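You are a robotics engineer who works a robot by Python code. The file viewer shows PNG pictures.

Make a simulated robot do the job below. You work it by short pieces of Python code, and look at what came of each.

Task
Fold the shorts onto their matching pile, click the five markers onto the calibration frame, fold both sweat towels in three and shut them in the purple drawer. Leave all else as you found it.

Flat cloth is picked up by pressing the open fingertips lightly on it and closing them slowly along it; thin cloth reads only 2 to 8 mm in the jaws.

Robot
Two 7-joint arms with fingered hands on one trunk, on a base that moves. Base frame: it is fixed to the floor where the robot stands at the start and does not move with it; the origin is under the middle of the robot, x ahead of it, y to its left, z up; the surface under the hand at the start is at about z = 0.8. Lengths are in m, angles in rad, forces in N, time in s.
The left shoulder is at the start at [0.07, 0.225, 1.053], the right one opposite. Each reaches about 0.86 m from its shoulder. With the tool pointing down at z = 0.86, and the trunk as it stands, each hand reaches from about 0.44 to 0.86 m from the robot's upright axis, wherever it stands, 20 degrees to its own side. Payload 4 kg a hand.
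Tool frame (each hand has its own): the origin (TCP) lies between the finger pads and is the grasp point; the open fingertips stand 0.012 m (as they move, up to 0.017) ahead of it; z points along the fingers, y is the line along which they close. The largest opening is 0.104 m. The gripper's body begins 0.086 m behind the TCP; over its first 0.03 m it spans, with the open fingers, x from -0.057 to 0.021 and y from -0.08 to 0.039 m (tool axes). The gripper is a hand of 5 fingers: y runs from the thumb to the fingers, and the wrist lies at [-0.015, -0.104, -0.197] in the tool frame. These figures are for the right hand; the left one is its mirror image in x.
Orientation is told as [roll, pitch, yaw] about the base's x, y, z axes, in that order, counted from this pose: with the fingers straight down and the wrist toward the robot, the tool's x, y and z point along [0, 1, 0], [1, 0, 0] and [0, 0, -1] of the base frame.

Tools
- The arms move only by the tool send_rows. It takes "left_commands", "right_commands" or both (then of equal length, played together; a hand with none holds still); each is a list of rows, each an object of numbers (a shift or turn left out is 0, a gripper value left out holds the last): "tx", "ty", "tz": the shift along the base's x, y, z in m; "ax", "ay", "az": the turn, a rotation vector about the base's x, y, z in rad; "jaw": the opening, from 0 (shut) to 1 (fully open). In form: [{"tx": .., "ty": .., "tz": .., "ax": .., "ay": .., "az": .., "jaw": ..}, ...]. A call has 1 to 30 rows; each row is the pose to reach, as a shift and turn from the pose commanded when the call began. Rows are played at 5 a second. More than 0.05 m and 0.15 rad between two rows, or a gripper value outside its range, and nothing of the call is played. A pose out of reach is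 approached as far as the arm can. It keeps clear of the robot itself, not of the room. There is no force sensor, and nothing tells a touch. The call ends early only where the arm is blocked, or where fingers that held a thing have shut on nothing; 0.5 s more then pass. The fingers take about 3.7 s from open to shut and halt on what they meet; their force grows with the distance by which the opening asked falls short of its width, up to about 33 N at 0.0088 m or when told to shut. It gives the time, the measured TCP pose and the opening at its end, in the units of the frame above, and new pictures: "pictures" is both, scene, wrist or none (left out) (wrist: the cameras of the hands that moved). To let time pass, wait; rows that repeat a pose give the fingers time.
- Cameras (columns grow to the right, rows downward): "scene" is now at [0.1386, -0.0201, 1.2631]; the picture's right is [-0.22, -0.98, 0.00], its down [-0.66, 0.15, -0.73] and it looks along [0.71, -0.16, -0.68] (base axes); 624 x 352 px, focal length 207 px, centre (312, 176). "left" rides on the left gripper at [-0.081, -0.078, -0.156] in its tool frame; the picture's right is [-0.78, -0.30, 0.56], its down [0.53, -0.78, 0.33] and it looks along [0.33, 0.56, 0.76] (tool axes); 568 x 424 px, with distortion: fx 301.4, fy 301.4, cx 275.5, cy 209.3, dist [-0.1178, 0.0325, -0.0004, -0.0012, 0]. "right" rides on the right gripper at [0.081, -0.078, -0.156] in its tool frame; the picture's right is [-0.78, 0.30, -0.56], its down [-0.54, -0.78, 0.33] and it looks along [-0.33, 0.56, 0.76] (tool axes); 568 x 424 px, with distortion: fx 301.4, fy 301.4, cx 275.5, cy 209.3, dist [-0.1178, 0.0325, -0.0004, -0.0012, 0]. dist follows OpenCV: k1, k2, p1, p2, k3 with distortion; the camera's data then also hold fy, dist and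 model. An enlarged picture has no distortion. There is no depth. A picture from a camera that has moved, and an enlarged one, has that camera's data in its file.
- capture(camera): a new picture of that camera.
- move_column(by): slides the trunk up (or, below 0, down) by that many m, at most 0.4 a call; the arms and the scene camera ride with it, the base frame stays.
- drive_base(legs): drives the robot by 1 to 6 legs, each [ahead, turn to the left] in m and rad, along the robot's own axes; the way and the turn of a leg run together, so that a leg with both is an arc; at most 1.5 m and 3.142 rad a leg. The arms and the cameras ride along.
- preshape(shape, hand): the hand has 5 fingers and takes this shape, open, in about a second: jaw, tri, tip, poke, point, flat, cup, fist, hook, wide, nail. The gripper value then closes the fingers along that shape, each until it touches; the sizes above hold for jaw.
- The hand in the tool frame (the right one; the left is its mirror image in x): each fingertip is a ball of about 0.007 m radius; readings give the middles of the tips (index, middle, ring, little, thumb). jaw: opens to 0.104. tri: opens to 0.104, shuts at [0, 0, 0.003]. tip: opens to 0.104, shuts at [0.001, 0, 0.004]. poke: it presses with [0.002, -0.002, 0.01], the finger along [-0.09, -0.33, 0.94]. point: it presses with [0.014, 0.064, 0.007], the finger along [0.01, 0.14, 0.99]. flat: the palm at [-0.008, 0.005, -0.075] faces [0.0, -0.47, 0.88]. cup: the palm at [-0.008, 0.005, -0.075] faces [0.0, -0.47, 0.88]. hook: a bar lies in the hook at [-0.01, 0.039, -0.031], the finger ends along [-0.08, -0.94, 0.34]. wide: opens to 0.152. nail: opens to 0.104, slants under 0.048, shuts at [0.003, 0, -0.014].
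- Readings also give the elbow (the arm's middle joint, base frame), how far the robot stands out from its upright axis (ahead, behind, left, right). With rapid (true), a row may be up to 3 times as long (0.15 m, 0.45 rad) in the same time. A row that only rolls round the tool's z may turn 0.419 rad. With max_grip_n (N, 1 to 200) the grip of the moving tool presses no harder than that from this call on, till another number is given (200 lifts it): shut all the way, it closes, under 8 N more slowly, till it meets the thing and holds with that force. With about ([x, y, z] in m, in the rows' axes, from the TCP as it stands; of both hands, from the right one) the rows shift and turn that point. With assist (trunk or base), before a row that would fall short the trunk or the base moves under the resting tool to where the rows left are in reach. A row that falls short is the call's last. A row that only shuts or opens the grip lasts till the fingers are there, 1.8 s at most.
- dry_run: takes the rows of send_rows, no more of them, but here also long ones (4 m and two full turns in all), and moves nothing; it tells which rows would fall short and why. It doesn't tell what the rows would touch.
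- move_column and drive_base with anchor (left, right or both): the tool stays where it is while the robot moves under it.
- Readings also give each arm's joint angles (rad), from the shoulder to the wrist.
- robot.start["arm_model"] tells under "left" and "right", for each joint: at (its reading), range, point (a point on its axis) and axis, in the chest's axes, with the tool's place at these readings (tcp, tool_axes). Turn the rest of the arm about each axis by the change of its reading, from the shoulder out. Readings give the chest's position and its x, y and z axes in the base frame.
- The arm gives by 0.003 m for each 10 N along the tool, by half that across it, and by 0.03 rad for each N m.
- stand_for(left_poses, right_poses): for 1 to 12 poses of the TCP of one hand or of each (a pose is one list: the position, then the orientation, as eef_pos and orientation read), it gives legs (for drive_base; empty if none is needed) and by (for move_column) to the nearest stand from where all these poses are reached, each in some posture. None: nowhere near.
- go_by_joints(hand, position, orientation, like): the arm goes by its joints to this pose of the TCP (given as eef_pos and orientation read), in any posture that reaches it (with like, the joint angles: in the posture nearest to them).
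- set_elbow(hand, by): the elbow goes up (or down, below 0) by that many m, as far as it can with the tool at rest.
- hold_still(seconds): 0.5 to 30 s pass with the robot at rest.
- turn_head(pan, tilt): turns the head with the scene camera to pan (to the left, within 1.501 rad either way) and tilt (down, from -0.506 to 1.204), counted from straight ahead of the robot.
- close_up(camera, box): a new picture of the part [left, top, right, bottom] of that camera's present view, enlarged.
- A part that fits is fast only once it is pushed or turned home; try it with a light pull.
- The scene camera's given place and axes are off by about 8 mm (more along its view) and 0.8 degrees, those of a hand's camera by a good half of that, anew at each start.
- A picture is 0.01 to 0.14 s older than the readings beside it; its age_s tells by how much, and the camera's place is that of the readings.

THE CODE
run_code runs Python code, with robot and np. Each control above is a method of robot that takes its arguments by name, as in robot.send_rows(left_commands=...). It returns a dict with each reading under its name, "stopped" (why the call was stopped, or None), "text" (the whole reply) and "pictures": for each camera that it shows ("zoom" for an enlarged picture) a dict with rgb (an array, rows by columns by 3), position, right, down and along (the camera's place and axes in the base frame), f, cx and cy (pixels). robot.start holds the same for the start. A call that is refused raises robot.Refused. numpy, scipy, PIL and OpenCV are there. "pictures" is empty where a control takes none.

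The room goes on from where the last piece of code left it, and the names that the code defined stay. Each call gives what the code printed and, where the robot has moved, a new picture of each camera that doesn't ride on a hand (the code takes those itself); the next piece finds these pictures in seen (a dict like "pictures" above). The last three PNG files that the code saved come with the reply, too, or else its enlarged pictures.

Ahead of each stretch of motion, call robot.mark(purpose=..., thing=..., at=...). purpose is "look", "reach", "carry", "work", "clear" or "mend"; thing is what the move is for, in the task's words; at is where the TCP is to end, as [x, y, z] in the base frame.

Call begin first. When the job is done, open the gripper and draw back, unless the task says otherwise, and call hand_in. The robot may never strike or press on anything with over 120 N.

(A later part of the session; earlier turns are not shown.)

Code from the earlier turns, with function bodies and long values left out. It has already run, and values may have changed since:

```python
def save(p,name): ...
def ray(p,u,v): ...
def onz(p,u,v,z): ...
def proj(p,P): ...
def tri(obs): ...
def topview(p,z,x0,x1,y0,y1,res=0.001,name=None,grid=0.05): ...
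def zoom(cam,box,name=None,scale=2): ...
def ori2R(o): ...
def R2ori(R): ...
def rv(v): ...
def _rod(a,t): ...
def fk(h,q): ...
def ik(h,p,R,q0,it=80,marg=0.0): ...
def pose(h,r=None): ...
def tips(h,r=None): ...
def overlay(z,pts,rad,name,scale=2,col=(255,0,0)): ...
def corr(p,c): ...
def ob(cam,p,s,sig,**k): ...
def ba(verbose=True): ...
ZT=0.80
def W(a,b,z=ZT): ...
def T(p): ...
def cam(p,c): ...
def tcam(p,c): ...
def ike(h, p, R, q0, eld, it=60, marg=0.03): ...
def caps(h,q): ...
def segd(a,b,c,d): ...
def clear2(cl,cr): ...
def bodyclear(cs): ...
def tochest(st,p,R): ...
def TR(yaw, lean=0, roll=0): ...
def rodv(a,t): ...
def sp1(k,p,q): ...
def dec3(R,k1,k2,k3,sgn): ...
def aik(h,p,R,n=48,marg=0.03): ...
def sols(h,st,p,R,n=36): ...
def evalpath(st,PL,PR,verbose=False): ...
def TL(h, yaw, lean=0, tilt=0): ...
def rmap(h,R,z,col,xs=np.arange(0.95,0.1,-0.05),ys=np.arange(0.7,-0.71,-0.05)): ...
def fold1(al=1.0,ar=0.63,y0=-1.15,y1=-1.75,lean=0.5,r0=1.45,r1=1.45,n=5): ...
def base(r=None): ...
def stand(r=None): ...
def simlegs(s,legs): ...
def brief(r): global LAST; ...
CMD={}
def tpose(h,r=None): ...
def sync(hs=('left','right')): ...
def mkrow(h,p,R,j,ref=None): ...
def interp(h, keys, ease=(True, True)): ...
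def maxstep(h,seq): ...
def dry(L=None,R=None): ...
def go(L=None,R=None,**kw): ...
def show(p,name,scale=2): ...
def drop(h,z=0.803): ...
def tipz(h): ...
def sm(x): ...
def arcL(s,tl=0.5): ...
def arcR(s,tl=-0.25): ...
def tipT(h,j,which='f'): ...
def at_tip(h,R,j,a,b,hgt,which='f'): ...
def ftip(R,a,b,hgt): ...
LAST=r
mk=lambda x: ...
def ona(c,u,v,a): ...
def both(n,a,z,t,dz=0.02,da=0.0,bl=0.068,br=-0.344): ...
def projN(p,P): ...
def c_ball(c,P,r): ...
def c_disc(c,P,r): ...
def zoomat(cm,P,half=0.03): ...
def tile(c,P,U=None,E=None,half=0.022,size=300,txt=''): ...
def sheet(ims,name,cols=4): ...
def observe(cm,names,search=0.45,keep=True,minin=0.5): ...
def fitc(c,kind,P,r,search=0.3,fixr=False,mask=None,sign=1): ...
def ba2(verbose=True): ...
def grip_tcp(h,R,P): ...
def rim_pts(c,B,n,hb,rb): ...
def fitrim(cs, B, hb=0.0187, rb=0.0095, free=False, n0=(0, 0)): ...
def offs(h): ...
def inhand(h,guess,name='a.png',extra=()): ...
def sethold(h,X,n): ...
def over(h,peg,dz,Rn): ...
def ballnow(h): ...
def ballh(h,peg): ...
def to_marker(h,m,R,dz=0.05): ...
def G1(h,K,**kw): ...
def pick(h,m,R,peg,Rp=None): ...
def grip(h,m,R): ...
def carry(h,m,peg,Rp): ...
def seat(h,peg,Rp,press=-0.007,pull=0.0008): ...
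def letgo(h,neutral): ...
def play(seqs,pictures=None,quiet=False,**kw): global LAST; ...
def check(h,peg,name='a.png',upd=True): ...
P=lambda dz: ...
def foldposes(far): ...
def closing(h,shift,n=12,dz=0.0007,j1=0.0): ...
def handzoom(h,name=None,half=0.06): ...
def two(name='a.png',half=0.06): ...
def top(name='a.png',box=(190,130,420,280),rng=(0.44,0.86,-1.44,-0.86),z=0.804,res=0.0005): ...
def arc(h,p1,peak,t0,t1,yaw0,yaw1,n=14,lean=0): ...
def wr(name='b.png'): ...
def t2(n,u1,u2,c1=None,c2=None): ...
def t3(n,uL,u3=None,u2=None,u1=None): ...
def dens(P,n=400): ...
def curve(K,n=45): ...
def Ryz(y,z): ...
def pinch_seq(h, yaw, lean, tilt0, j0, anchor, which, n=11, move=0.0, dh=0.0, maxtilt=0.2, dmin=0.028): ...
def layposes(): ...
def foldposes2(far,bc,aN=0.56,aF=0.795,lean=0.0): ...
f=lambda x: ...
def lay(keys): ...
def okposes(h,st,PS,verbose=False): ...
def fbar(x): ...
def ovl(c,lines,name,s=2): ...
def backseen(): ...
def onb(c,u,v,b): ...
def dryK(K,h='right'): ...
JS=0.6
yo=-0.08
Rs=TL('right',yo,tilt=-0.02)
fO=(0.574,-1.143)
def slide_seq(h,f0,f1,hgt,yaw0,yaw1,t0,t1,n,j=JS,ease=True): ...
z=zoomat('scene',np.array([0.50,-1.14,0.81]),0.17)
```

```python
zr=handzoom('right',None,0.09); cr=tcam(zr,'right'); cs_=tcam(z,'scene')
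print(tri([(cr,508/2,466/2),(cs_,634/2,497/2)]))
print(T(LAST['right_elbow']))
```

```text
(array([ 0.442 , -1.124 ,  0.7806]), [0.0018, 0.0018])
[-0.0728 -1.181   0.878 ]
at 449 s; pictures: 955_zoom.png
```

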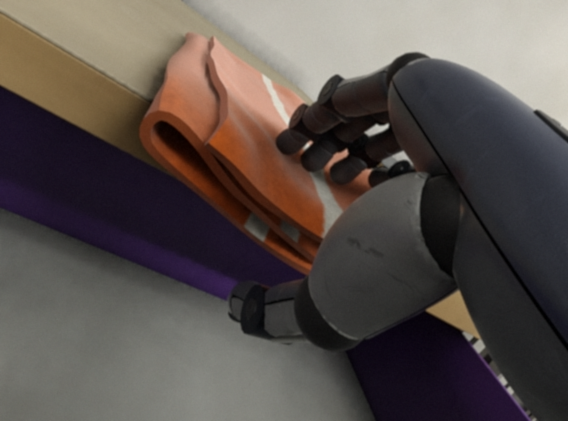

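```python
def edge_close(h,yaw,b,tilt=0.9):
    R=TL(h,yaw,tilt=tilt); K=[]
    for n,(a,z,j) in ((3,(0.444,0.7635,0.6)),(4,(0.455,0.775,0.44)),(7,(0.456,0.798,0.10)),(2,(0.456,0.799,0.0))):
        K.append((n,np.array([a,b,z])-R@tipT(h,max(j,0.10),'t'),R,j))
    return K+[(2,None,None,None)]
robot.mark(purpose='reach',thing='orange sweat towel',at=W(0.464,-1.131,0.808).tolist())
go(R=edge_close('right',yo,-1.130))
print([np.round(T(t),4) for t in tips('right')])
show(handzoom('right',None,0.09),'a.png')
z=zoomat('scene',np.array([0.50,-1.14,0.81]),0.17); show(z,'b.png')
```

```text
t 453.0 stop None base [-0.0848 -0.8027 -0.048 ] col 0.116
 left [ 0.3232 -0.6284  0.9403] ori [ 0.002 -0.101 -1.216] gap 0.0619 elbow [ 0.1  -0.27  1.14] q [ 1.12  1.36 -1.24  2.26  1.68 -0.83 -0.38]
 right [ 0.4606 -1.1305  0.8113] ori [ 0.002 -0.899 -0.08 ] gap 0.0112 elbow [-0.07 -1.13  0.86] q [-0.19  0.31 -0.    1.82 -0.66 -0.13  0.97]
right joints allow a turn about the tool's z of: [0.524, -5.061]
   right err [-0.9 -0.1  0.5] mm [0.001 0.001 0.002] gap 0.0112
[array([ 0.4728, -1.13  ,  0.8197]), array([ 0.4716, -1.1437,  0.8208]), array([ 0.4641, -1.1593,  0.819 ]), array([ 0.4539, -1.1734,  0.8263]), array([ 0.4585, -1.1299,  0.8106])]
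at 453 s; pictures: scene, a.png, b.png
```

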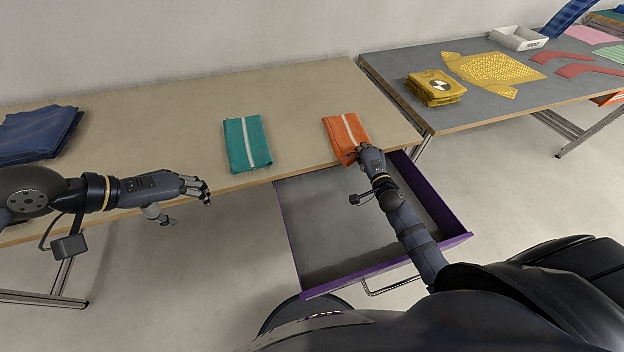

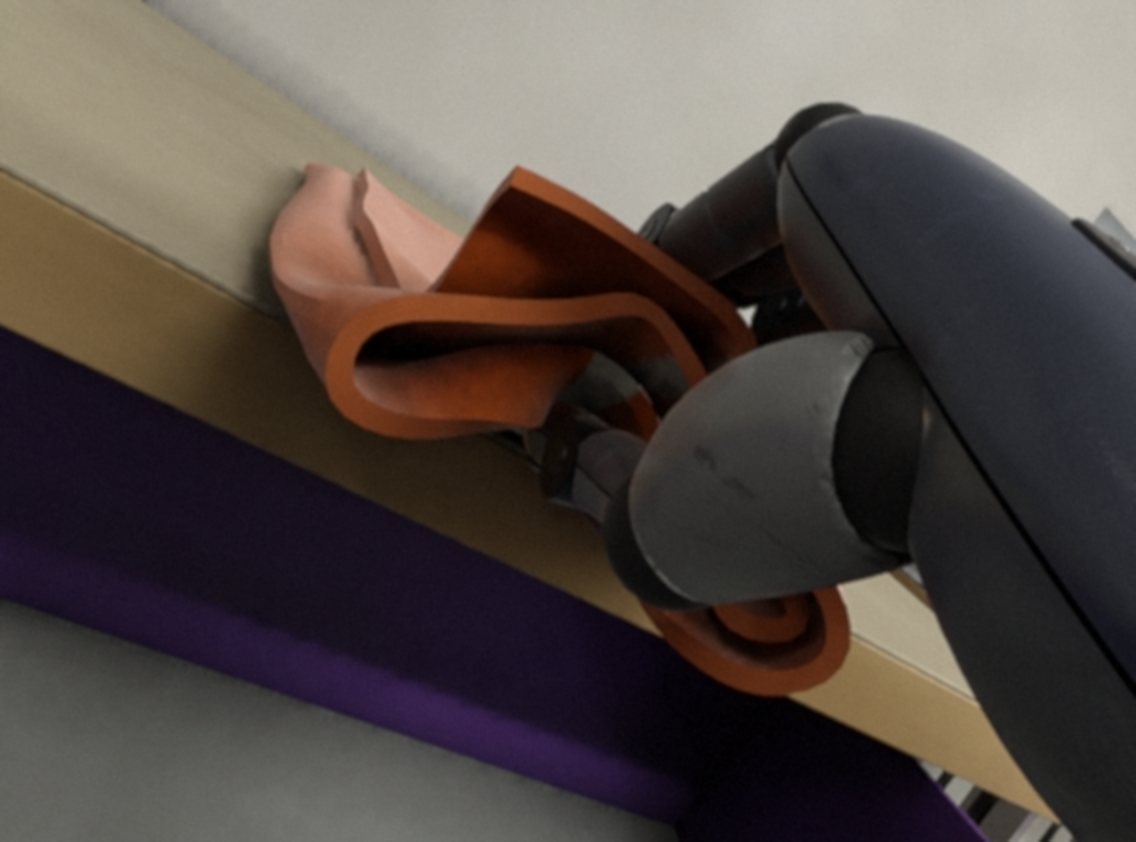

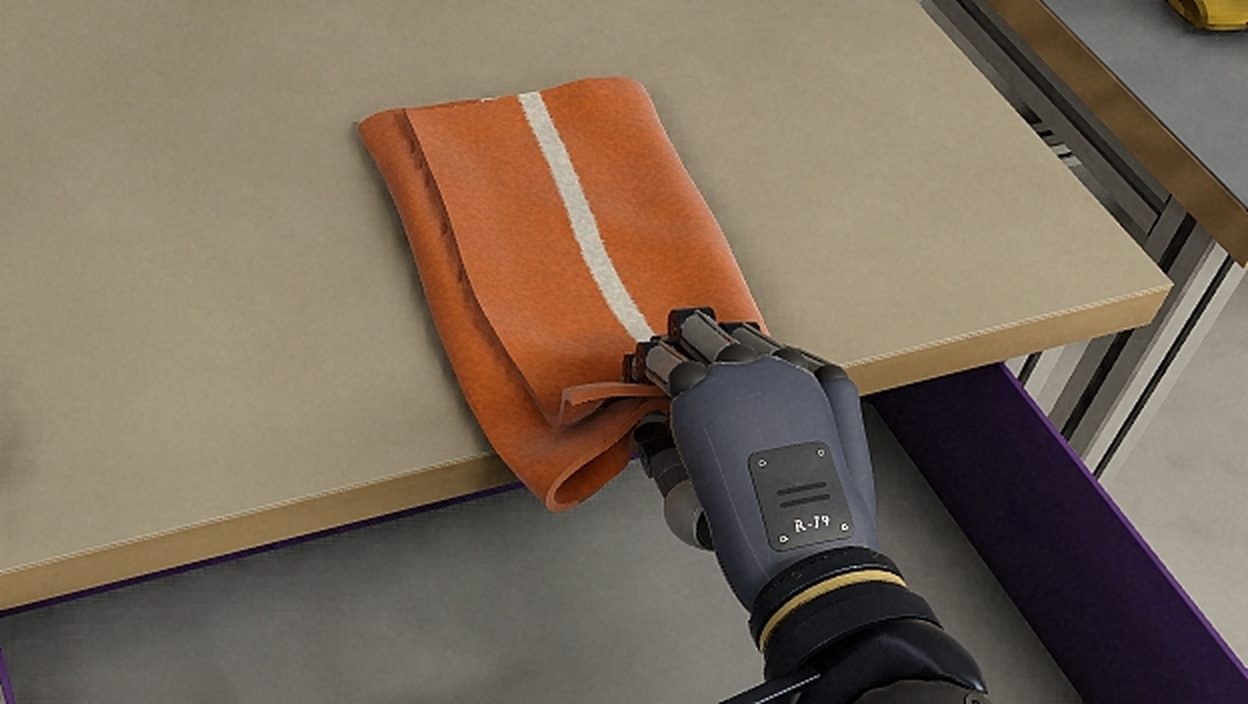

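```python
K=[(4,[0.475,-1.13,0.875],TL('right',0.0,tilt=0.75),None),(6,[0.505,-1.12,1.0],TL('right',0.15,tilt=0.6),None),(5,[0.49,-1.08,1.075],TL('right',0.4,tilt=0.55),None)]
print(dryK(K))
robot.mark(purpose='carry',thing='orange sweat towel',at=W(0.385,-1.11,0.69).tolist())
go(R=K)
show(robot.capture(camera='right')['pictures']['right'],'a.png')
z=zoomat('scene',np.array([0.50,-1.07,0.95]),0.2); show(z,'b.png')
show(robot.capture(camera='left')['pictures']['left'],'c.png')
```

```text
every row is in reach
t 456.5 stop None base [-0.0848 -0.8027 -0.048 ] col 0.115
 left [ 0.3236 -0.6287  0.9402] ori [ 0.002 -0.101 -1.216] gap 0.0619 elbow [ 0.1  -0.27  1.14] q [ 1.12  1.36 -1.24  2.26  1.68 -0.83 -0.38]
 right [ 0.49   -1.0798  1.0749] ori [-0.    -0.55   0.398] gap 0.0079 elbow [ 0.08 -1.33  1.08] q [ 0.84  1.16 -0.62  2.04  1.06 -0.78  0.38]
right joints allow a turn about the tool's z of: [2.443, -3.316]
   right err [-0.   0.2 -0.1] mm [ 0.     0.    -0.002] gap 0.0079
at 458 s; pictures: scene, a.png, b.png, c.png
```

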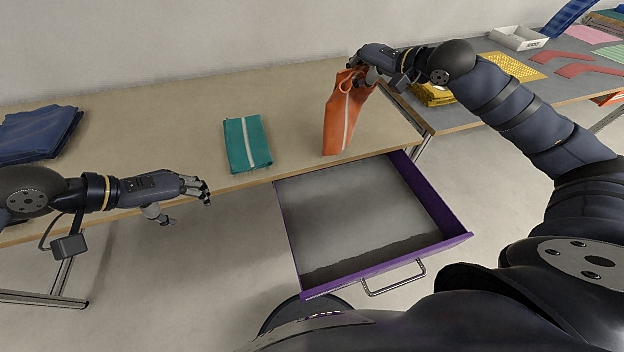

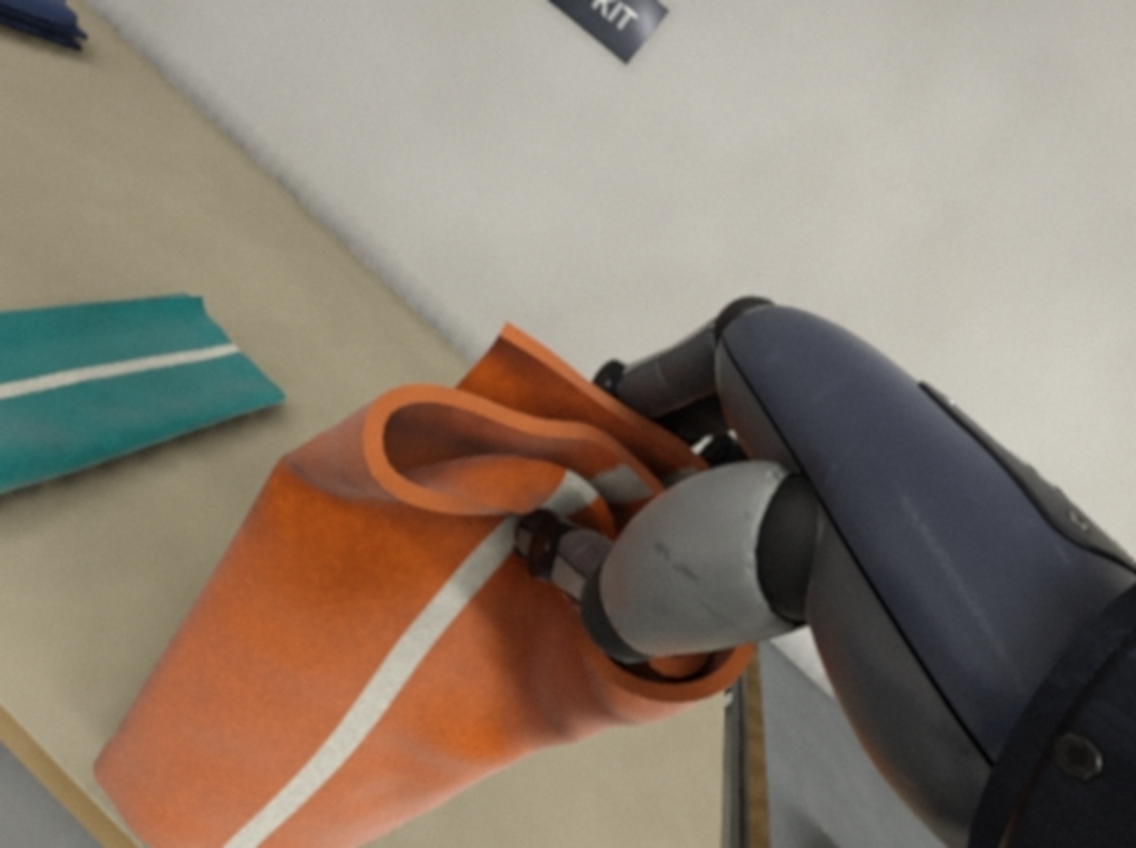

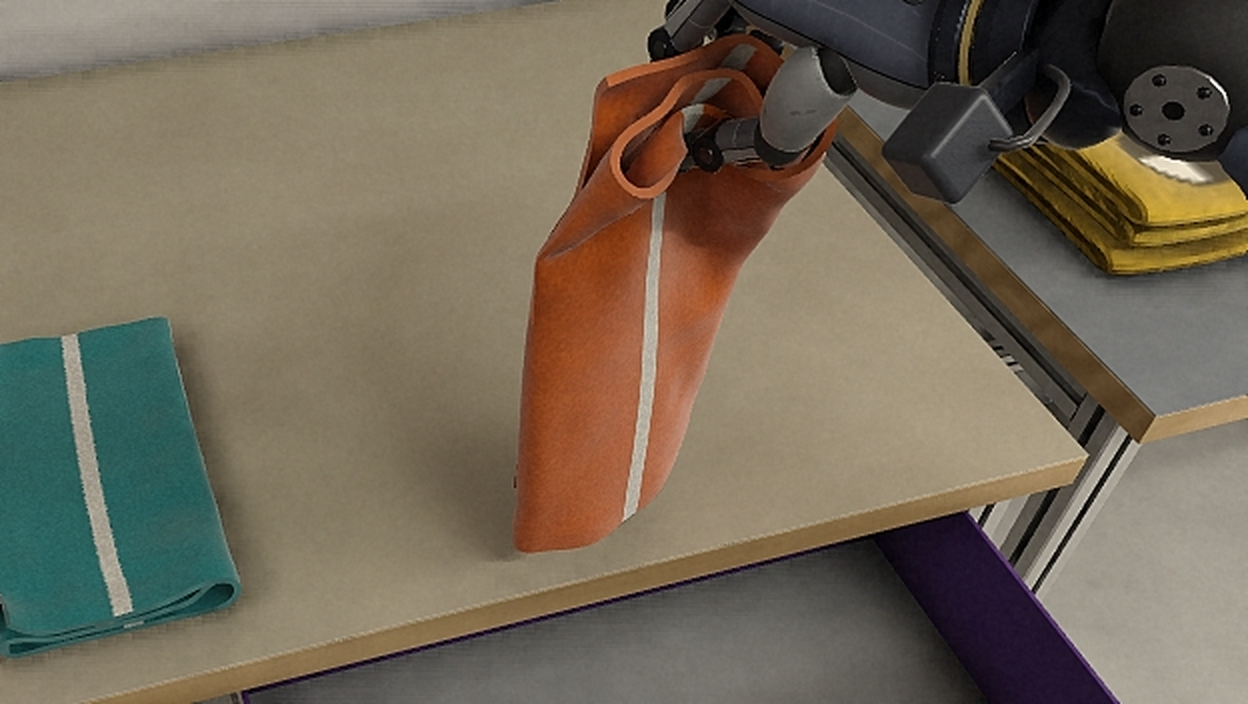

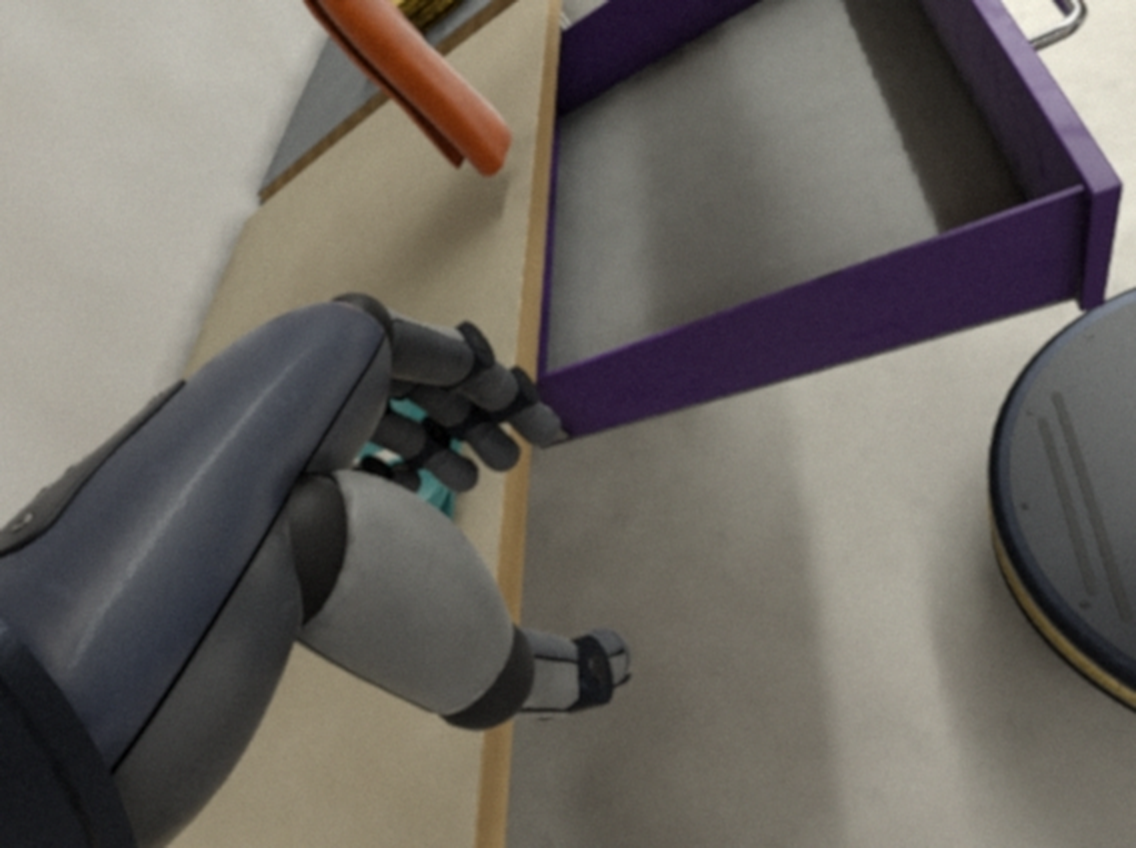

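```python
K=[(5,[0.42,-1.0,1.07],TL('right',0.95,tilt=0.5),None),(4,[0.385,-0.925,1.03],TL('right',1.45,tilt=0.5),None),(4,[0.383,-0.897,0.945],TL('right',1.57,tilt=0.5),None)]
print(dryK(K+[(4,[0.385,-0.96,0.87],None,None),(4,[0.385,-1.05,0.78],None,None),(4,[0.385,-1.125,0.692],TL('right',1.57,tilt=0.45),None)]))
go(R=K)
show(robot.capture(camera='right')['pictures']['right'],'a.png')
z=zoomat('scene',np.array([0.37,-0.98,0.78]),0.2); show(z,'b.png')
show(robot.capture(camera='left')['pictures']['left'],'c.png')
```

```text
every row is in reach
t 462.5 stop None base [-0.0848 -0.8027 -0.048 ] col 0.115
 left [ 0.3234 -0.6286  0.9402] ori [ 0.002 -0.101 -1.216] gap 0.0619 elbow [ 0.1  -0.27  1.14] q [ 1.12  1.36 -1.24  2.26  1.68 -0.83 -0.38]
 right [ 0.3826 -0.8969  0.9448] ori [ 0.    -0.499  1.566] gap 0.0058 elbow [ 0.15 -1.26  1.  ] q [ 0.77  0.75 -0.77  1.77  1.96 -1.11 -1.  ]
right joints allow a turn about the tool's z of: [3.316, -2.443]
   right err [-0.4  0.1 -0.2] mm [-0.001  0.    -0.004] gap 0.0058
at 463 s; pictures: scene, a.png, b.png, c.png
```

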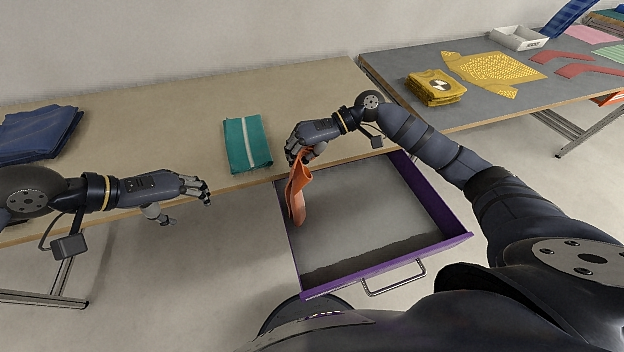

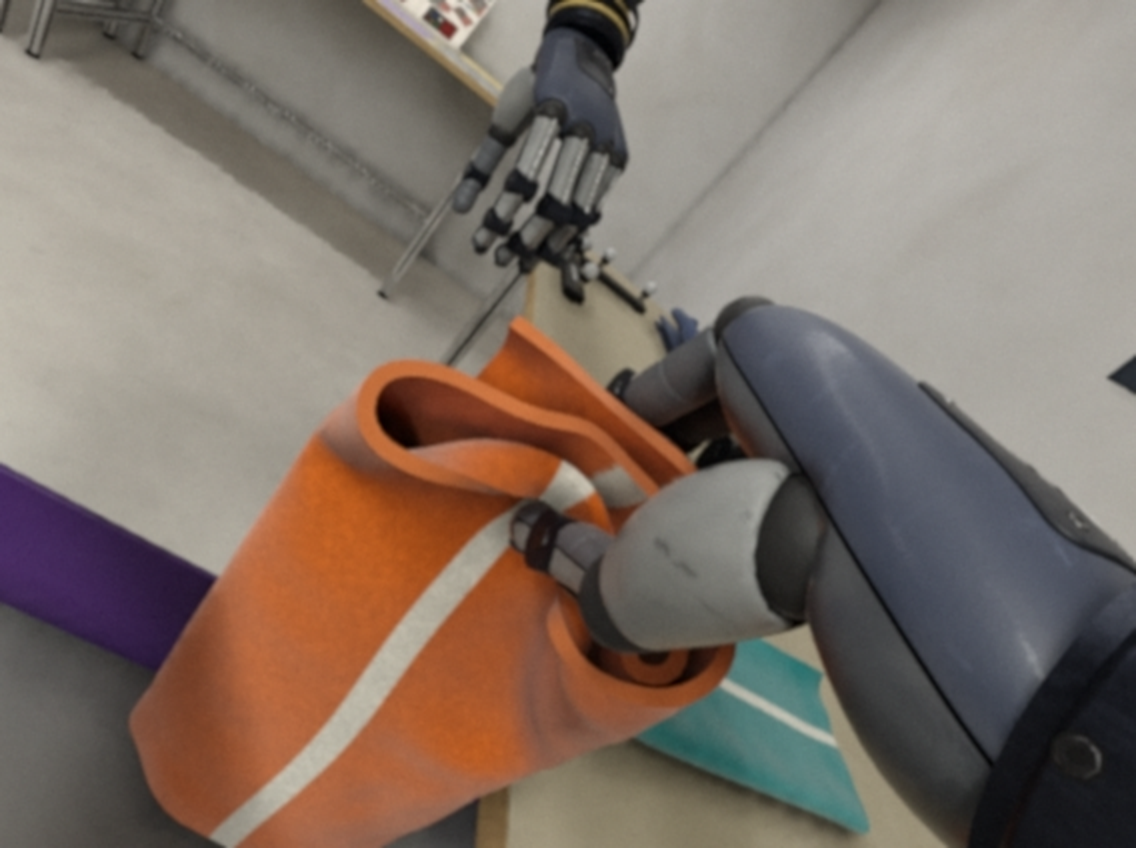

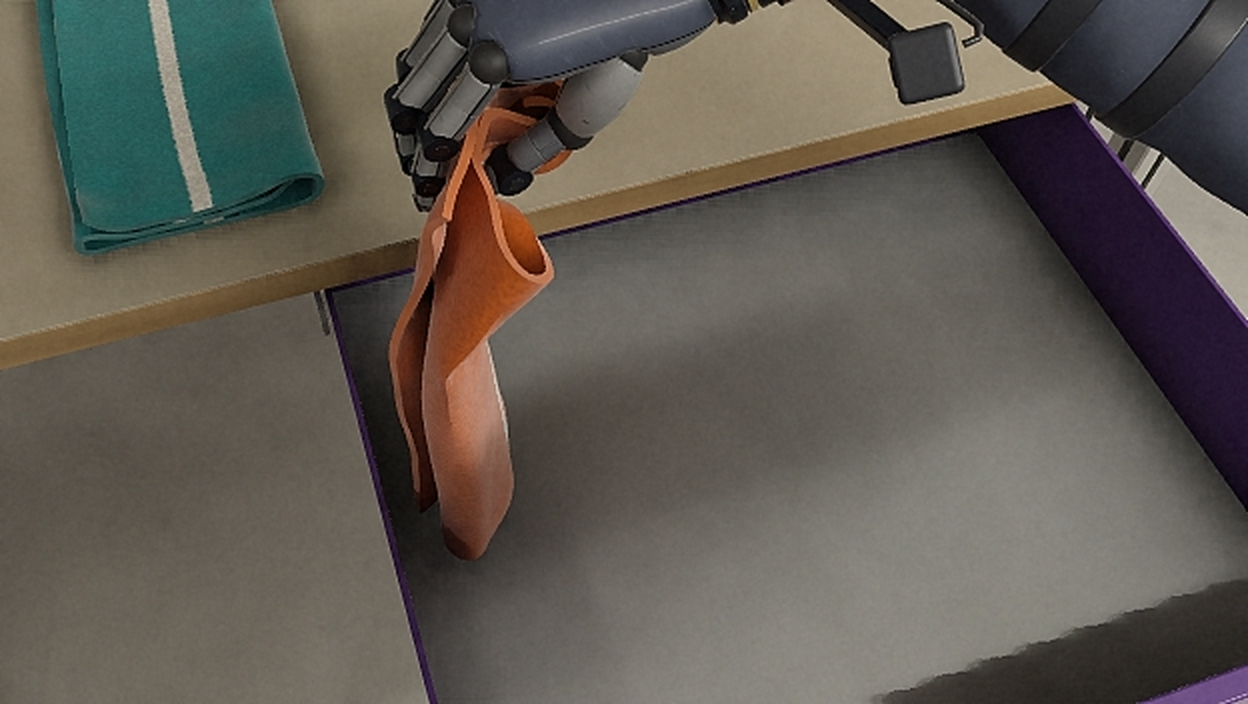

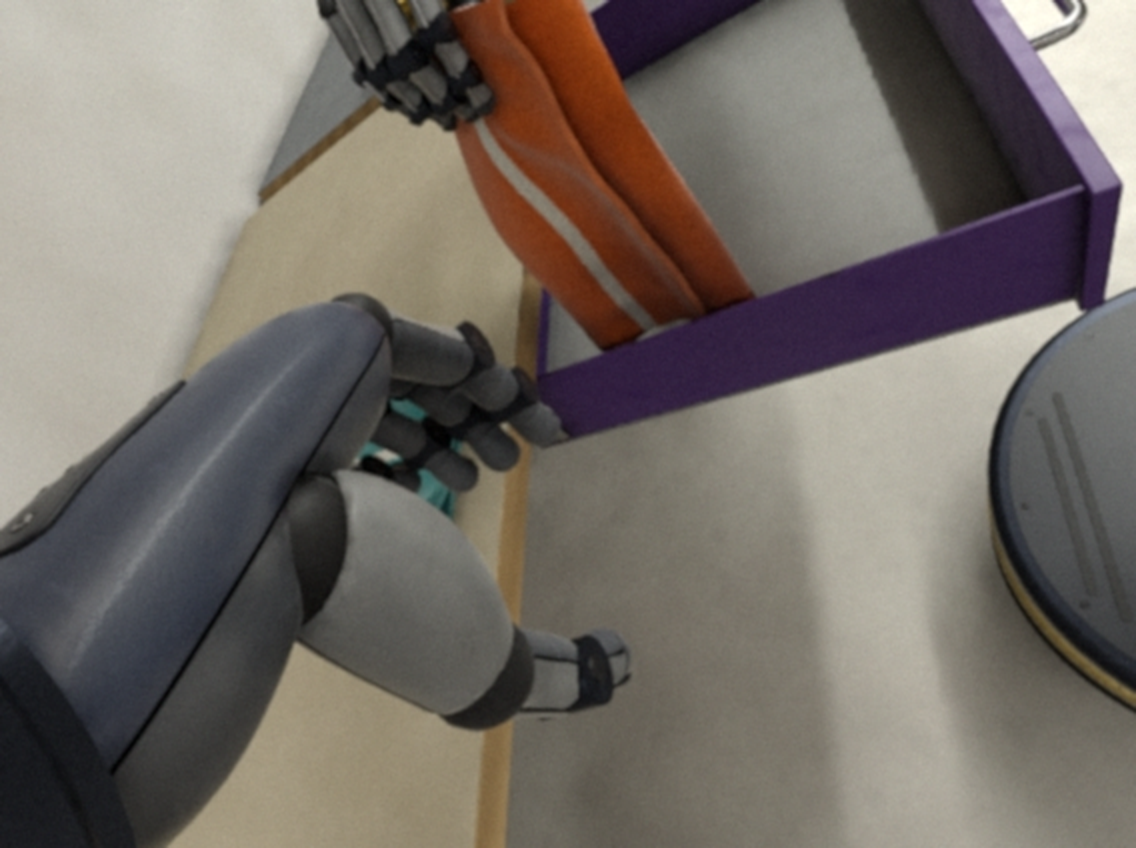

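```python
K=[(2,[0.385,-0.91,0.918],None,None),(3,[0.386,-0.975,0.885],TL('right',1.57,tilt=0.55),None),(4,[0.388,-1.065,0.812],TL('right',1.57,tilt=0.6),None),(3,[0.39,-1.118,0.738],TL('right',1.57,tilt=0.52),None),(3,[0.39,-1.134,0.694],TL('right',1.57,tilt=0.45),None)]
go(R=K); print([np.round(T(t),4) for t in tips('right')])
show(robot.capture(camera='right')['pictures']['right'],'a.png')
z=zoomat('scene',np.array([0.36,-1.04,0.68]),0.17); show(z,'b.png')
z=zoomat('left',np.array([0.36,-1.06,0.68]),0.2); show(z,'c.png')
```

```text
t 466.5 stop None base [-0.0848 -0.8027 -0.048 ] col 0.116
 left [ 0.3234 -0.6286  0.9402] ori [ 0.002 -0.101 -1.216] gap 0.0619 elbow [ 0.1  -0.27  1.14] q [ 1.12  1.36 -1.24  2.26  1.68 -0.83 -0.38]
 right [ 0.3893 -1.1339  0.6945] ori [ 0.002 -0.449  1.566] gap 0.0054 elbow [ 0.14 -1.24  0.96] q [ 0.64  0.68 -0.72  0.69  2.05 -1.56 -2.04]
right joints allow a turn about the tool's z of: [1.222, -0.524]
   right err [-0.7  0.1  0.5] mm [-0.001  0.002 -0.003] gap 0.0054
[array([ 0.3848, -1.1175,  0.6961]), array([ 0.4006, -1.1246,  0.6958]), array([ 0.4174, -1.13  ,  0.6969]), array([ 0.4318, -1.133 ,  0.7083]), array([ 0.3819, -1.135 ,  0.6931])]
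at 467 s; pictures: scene, a.png, b.png, c.png
```

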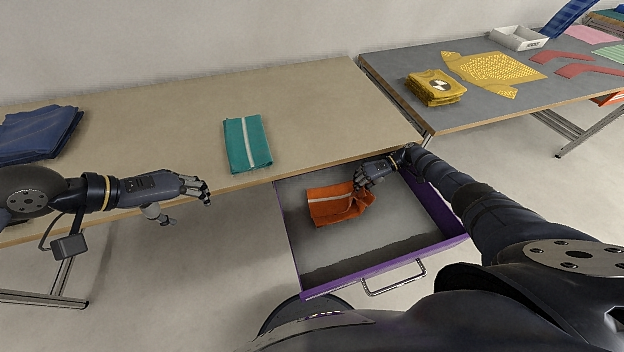

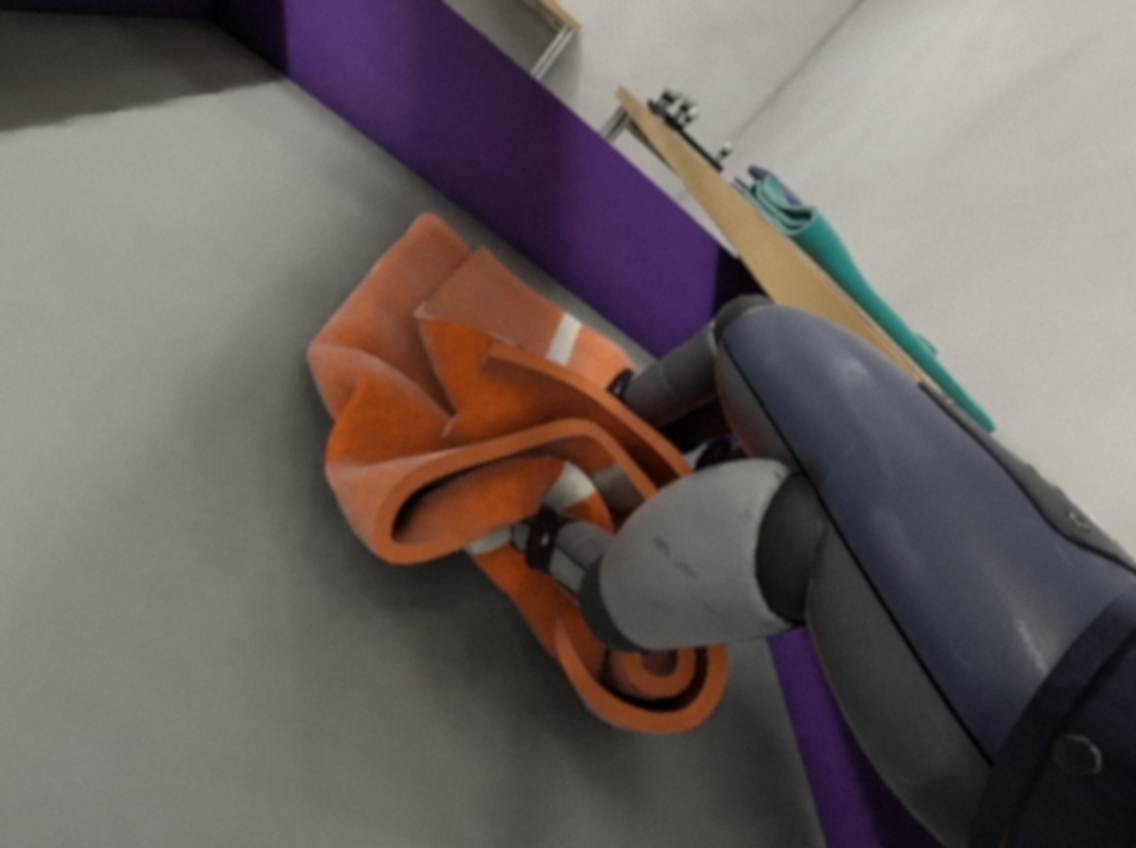

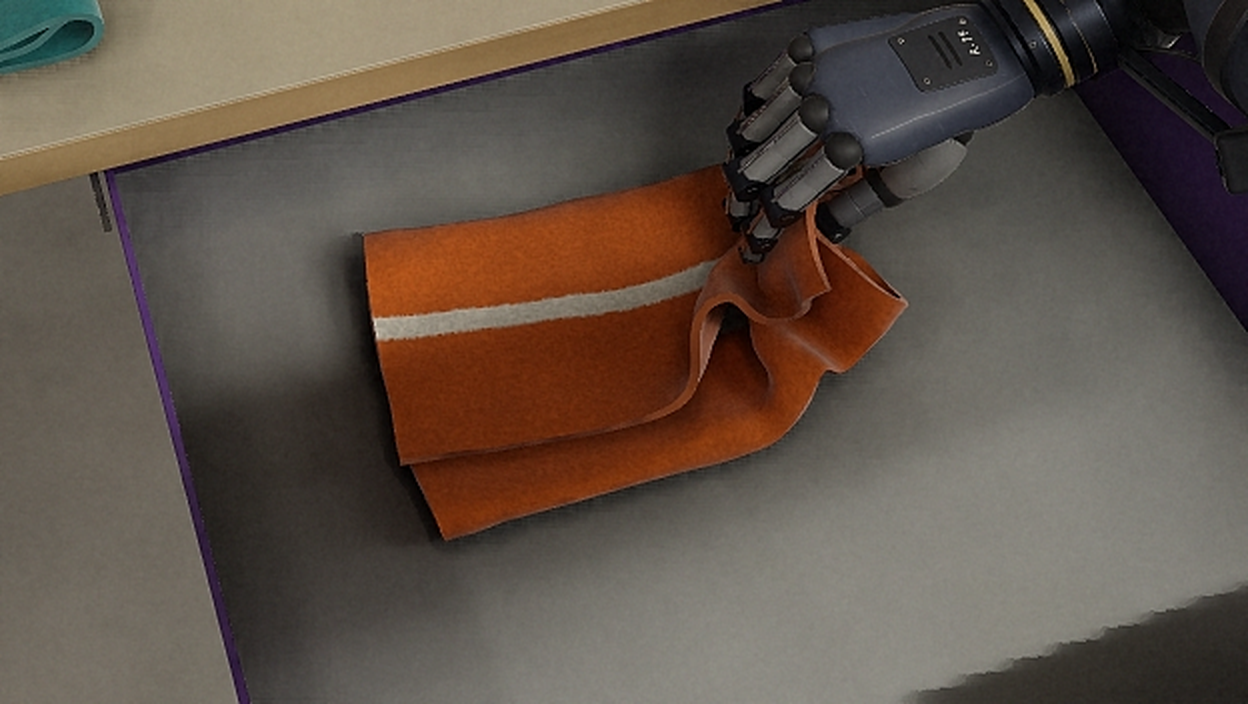

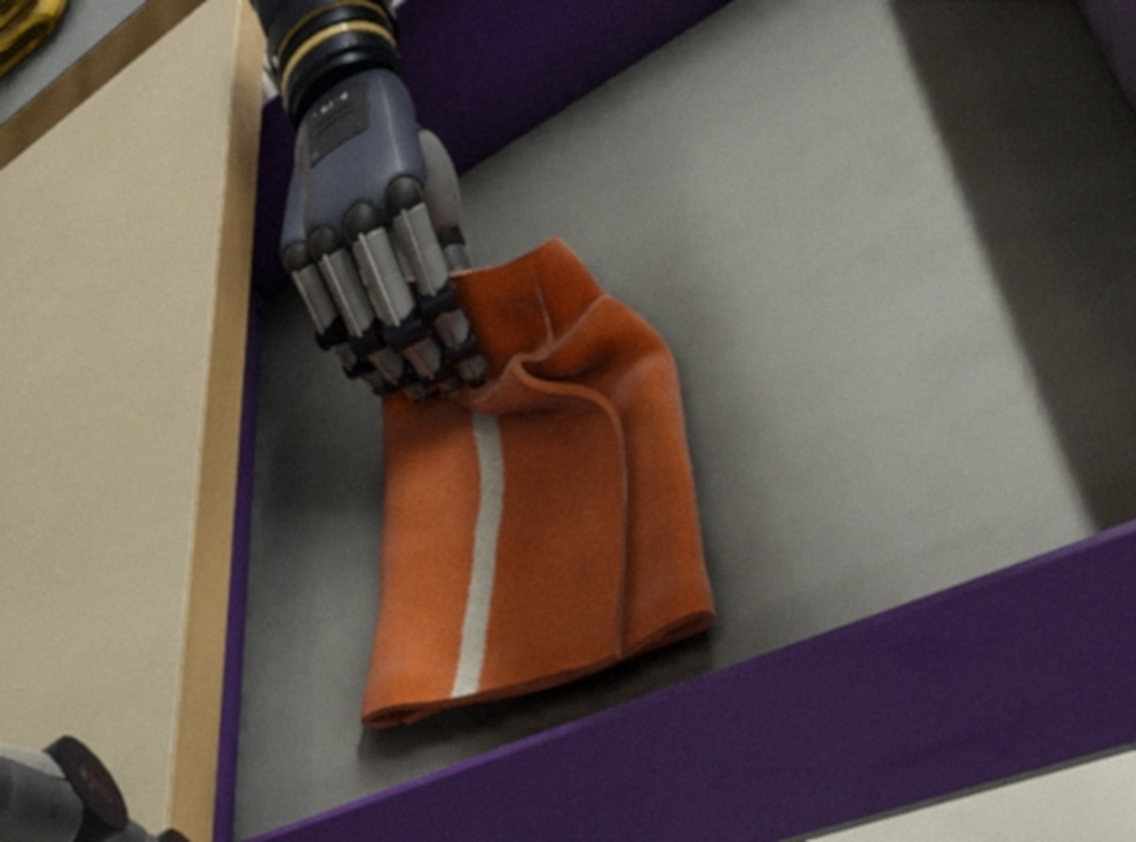

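```python
def dtop(name='a.png',z=0.675):
    c=tcam(zoomat('scene',np.array([0.32,-1.08,0.68]),0.25),'scene'); topview(c,z,0.10,0.56,-1.37,-0.81,0.0005,name); return c
cdt=dtop()
cl=tcam(z,'left'); zs=zoomat('scene',np.array([0.36,-1.04,0.68]),0.17); cs_=tcam(zs,'scene')
print('far end corners',tri([(cl,712/2,617/2),(cs_,445/2,539/2)]),tri([(cl,364/2,720/2),(cs_,362/2,234/2)]),tri([(cl,622/2,656/2),(cs_,401/2,464/2)]))
ZF=0.663
Ra=TL('right',1.57,tilt=0.3); Rb=TL('right',1.57,tilt=0.0)
def atF(h,R,j,a,b,hg,which='f'): return at_tip(h,R,j,a,b,hg+ZF-ZT,which)
K=[(3,CMD['right'][0]+[0,0,-0.003],None,0.2),(5,atF('right',Ra,0.5,0.388,-1.122,0.025),Ra,0.5),(6,atF('right',Rb,0.55,0.385,-1.185,0.018),Rb,0.55)]
print(dryK(K)); print([k[1] for k in K])
```

```text
far end corners (array([ 0.3023, -0.9308,  0.6735]), [0.0, 0.0]) (array([ 0.4608, -0.9403,  0.6827]), [0.0012, 0.0012]) (array([ 0.3382, -0.9217,  0.6816]), [0.0008, 0.0008])
every row is in reach
[array([ 0.39 , -1.134,  0.691]), array([ 0.385 , -1.1552,  0.6889]), array([ 0.382 , -1.2211,  0.692 ])]
at 467 s; pictures: scene, a.png
```

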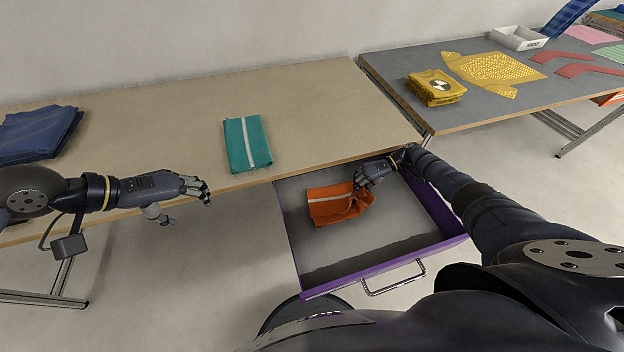

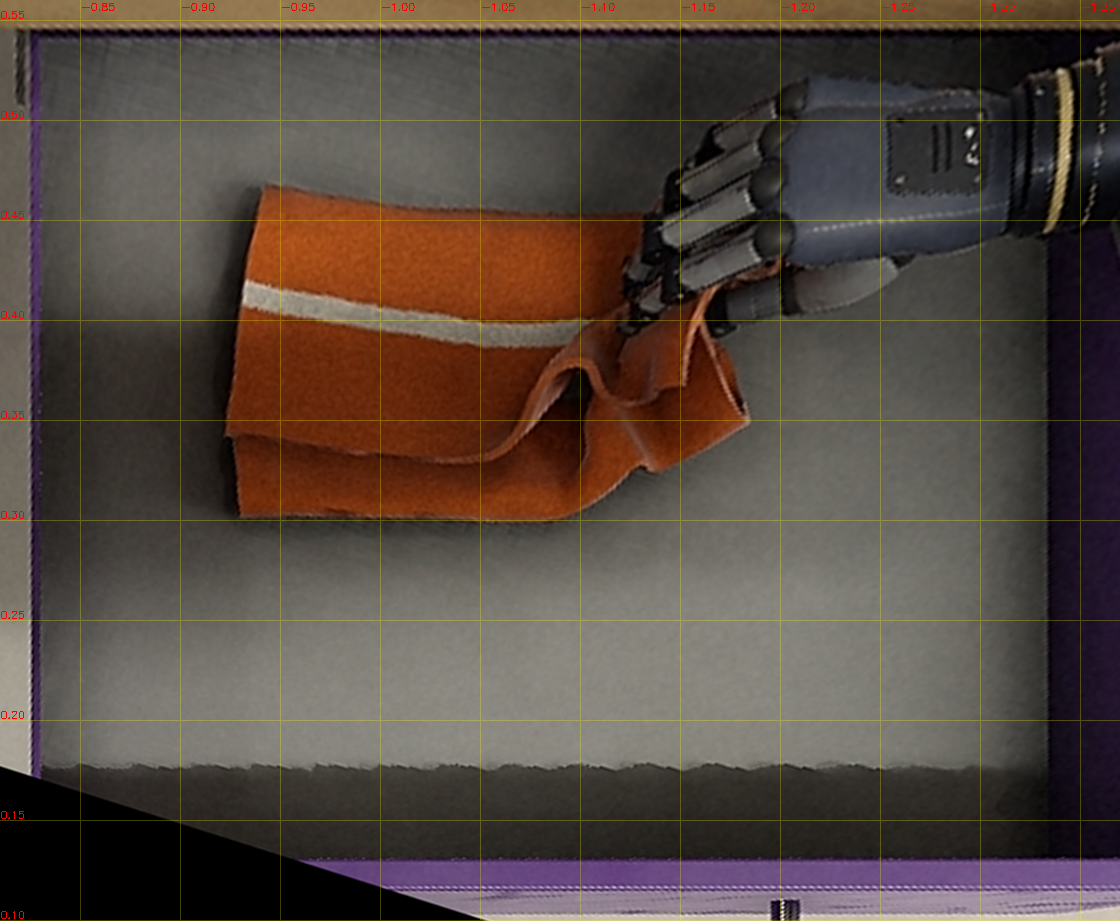

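```python
robot.mark(purpose='clear',thing='orange sweat towel',at=W(*K[2][1]).tolist())
go(R=[(4,CMD['right'][0]+[0,-0.002,-0.002],None,0.22),(6,atF('right',Ra,0.55,0.388,-1.126,0.028),Ra,0.55)],quiet=True)
cdt=dtop(); show(handzoom('right',None,0.11),'b.png'); z=zoomat('left',np.array([0.36,-1.1,0.68]),0.15); show(z,'c.png')
```

```text
right err [-0.5 -0.8 -0.5] mm [ 0.002  0.002 -0.001] gap 0.0554
at 470 s; pictures: scene, a.png, b.png, c.png
```

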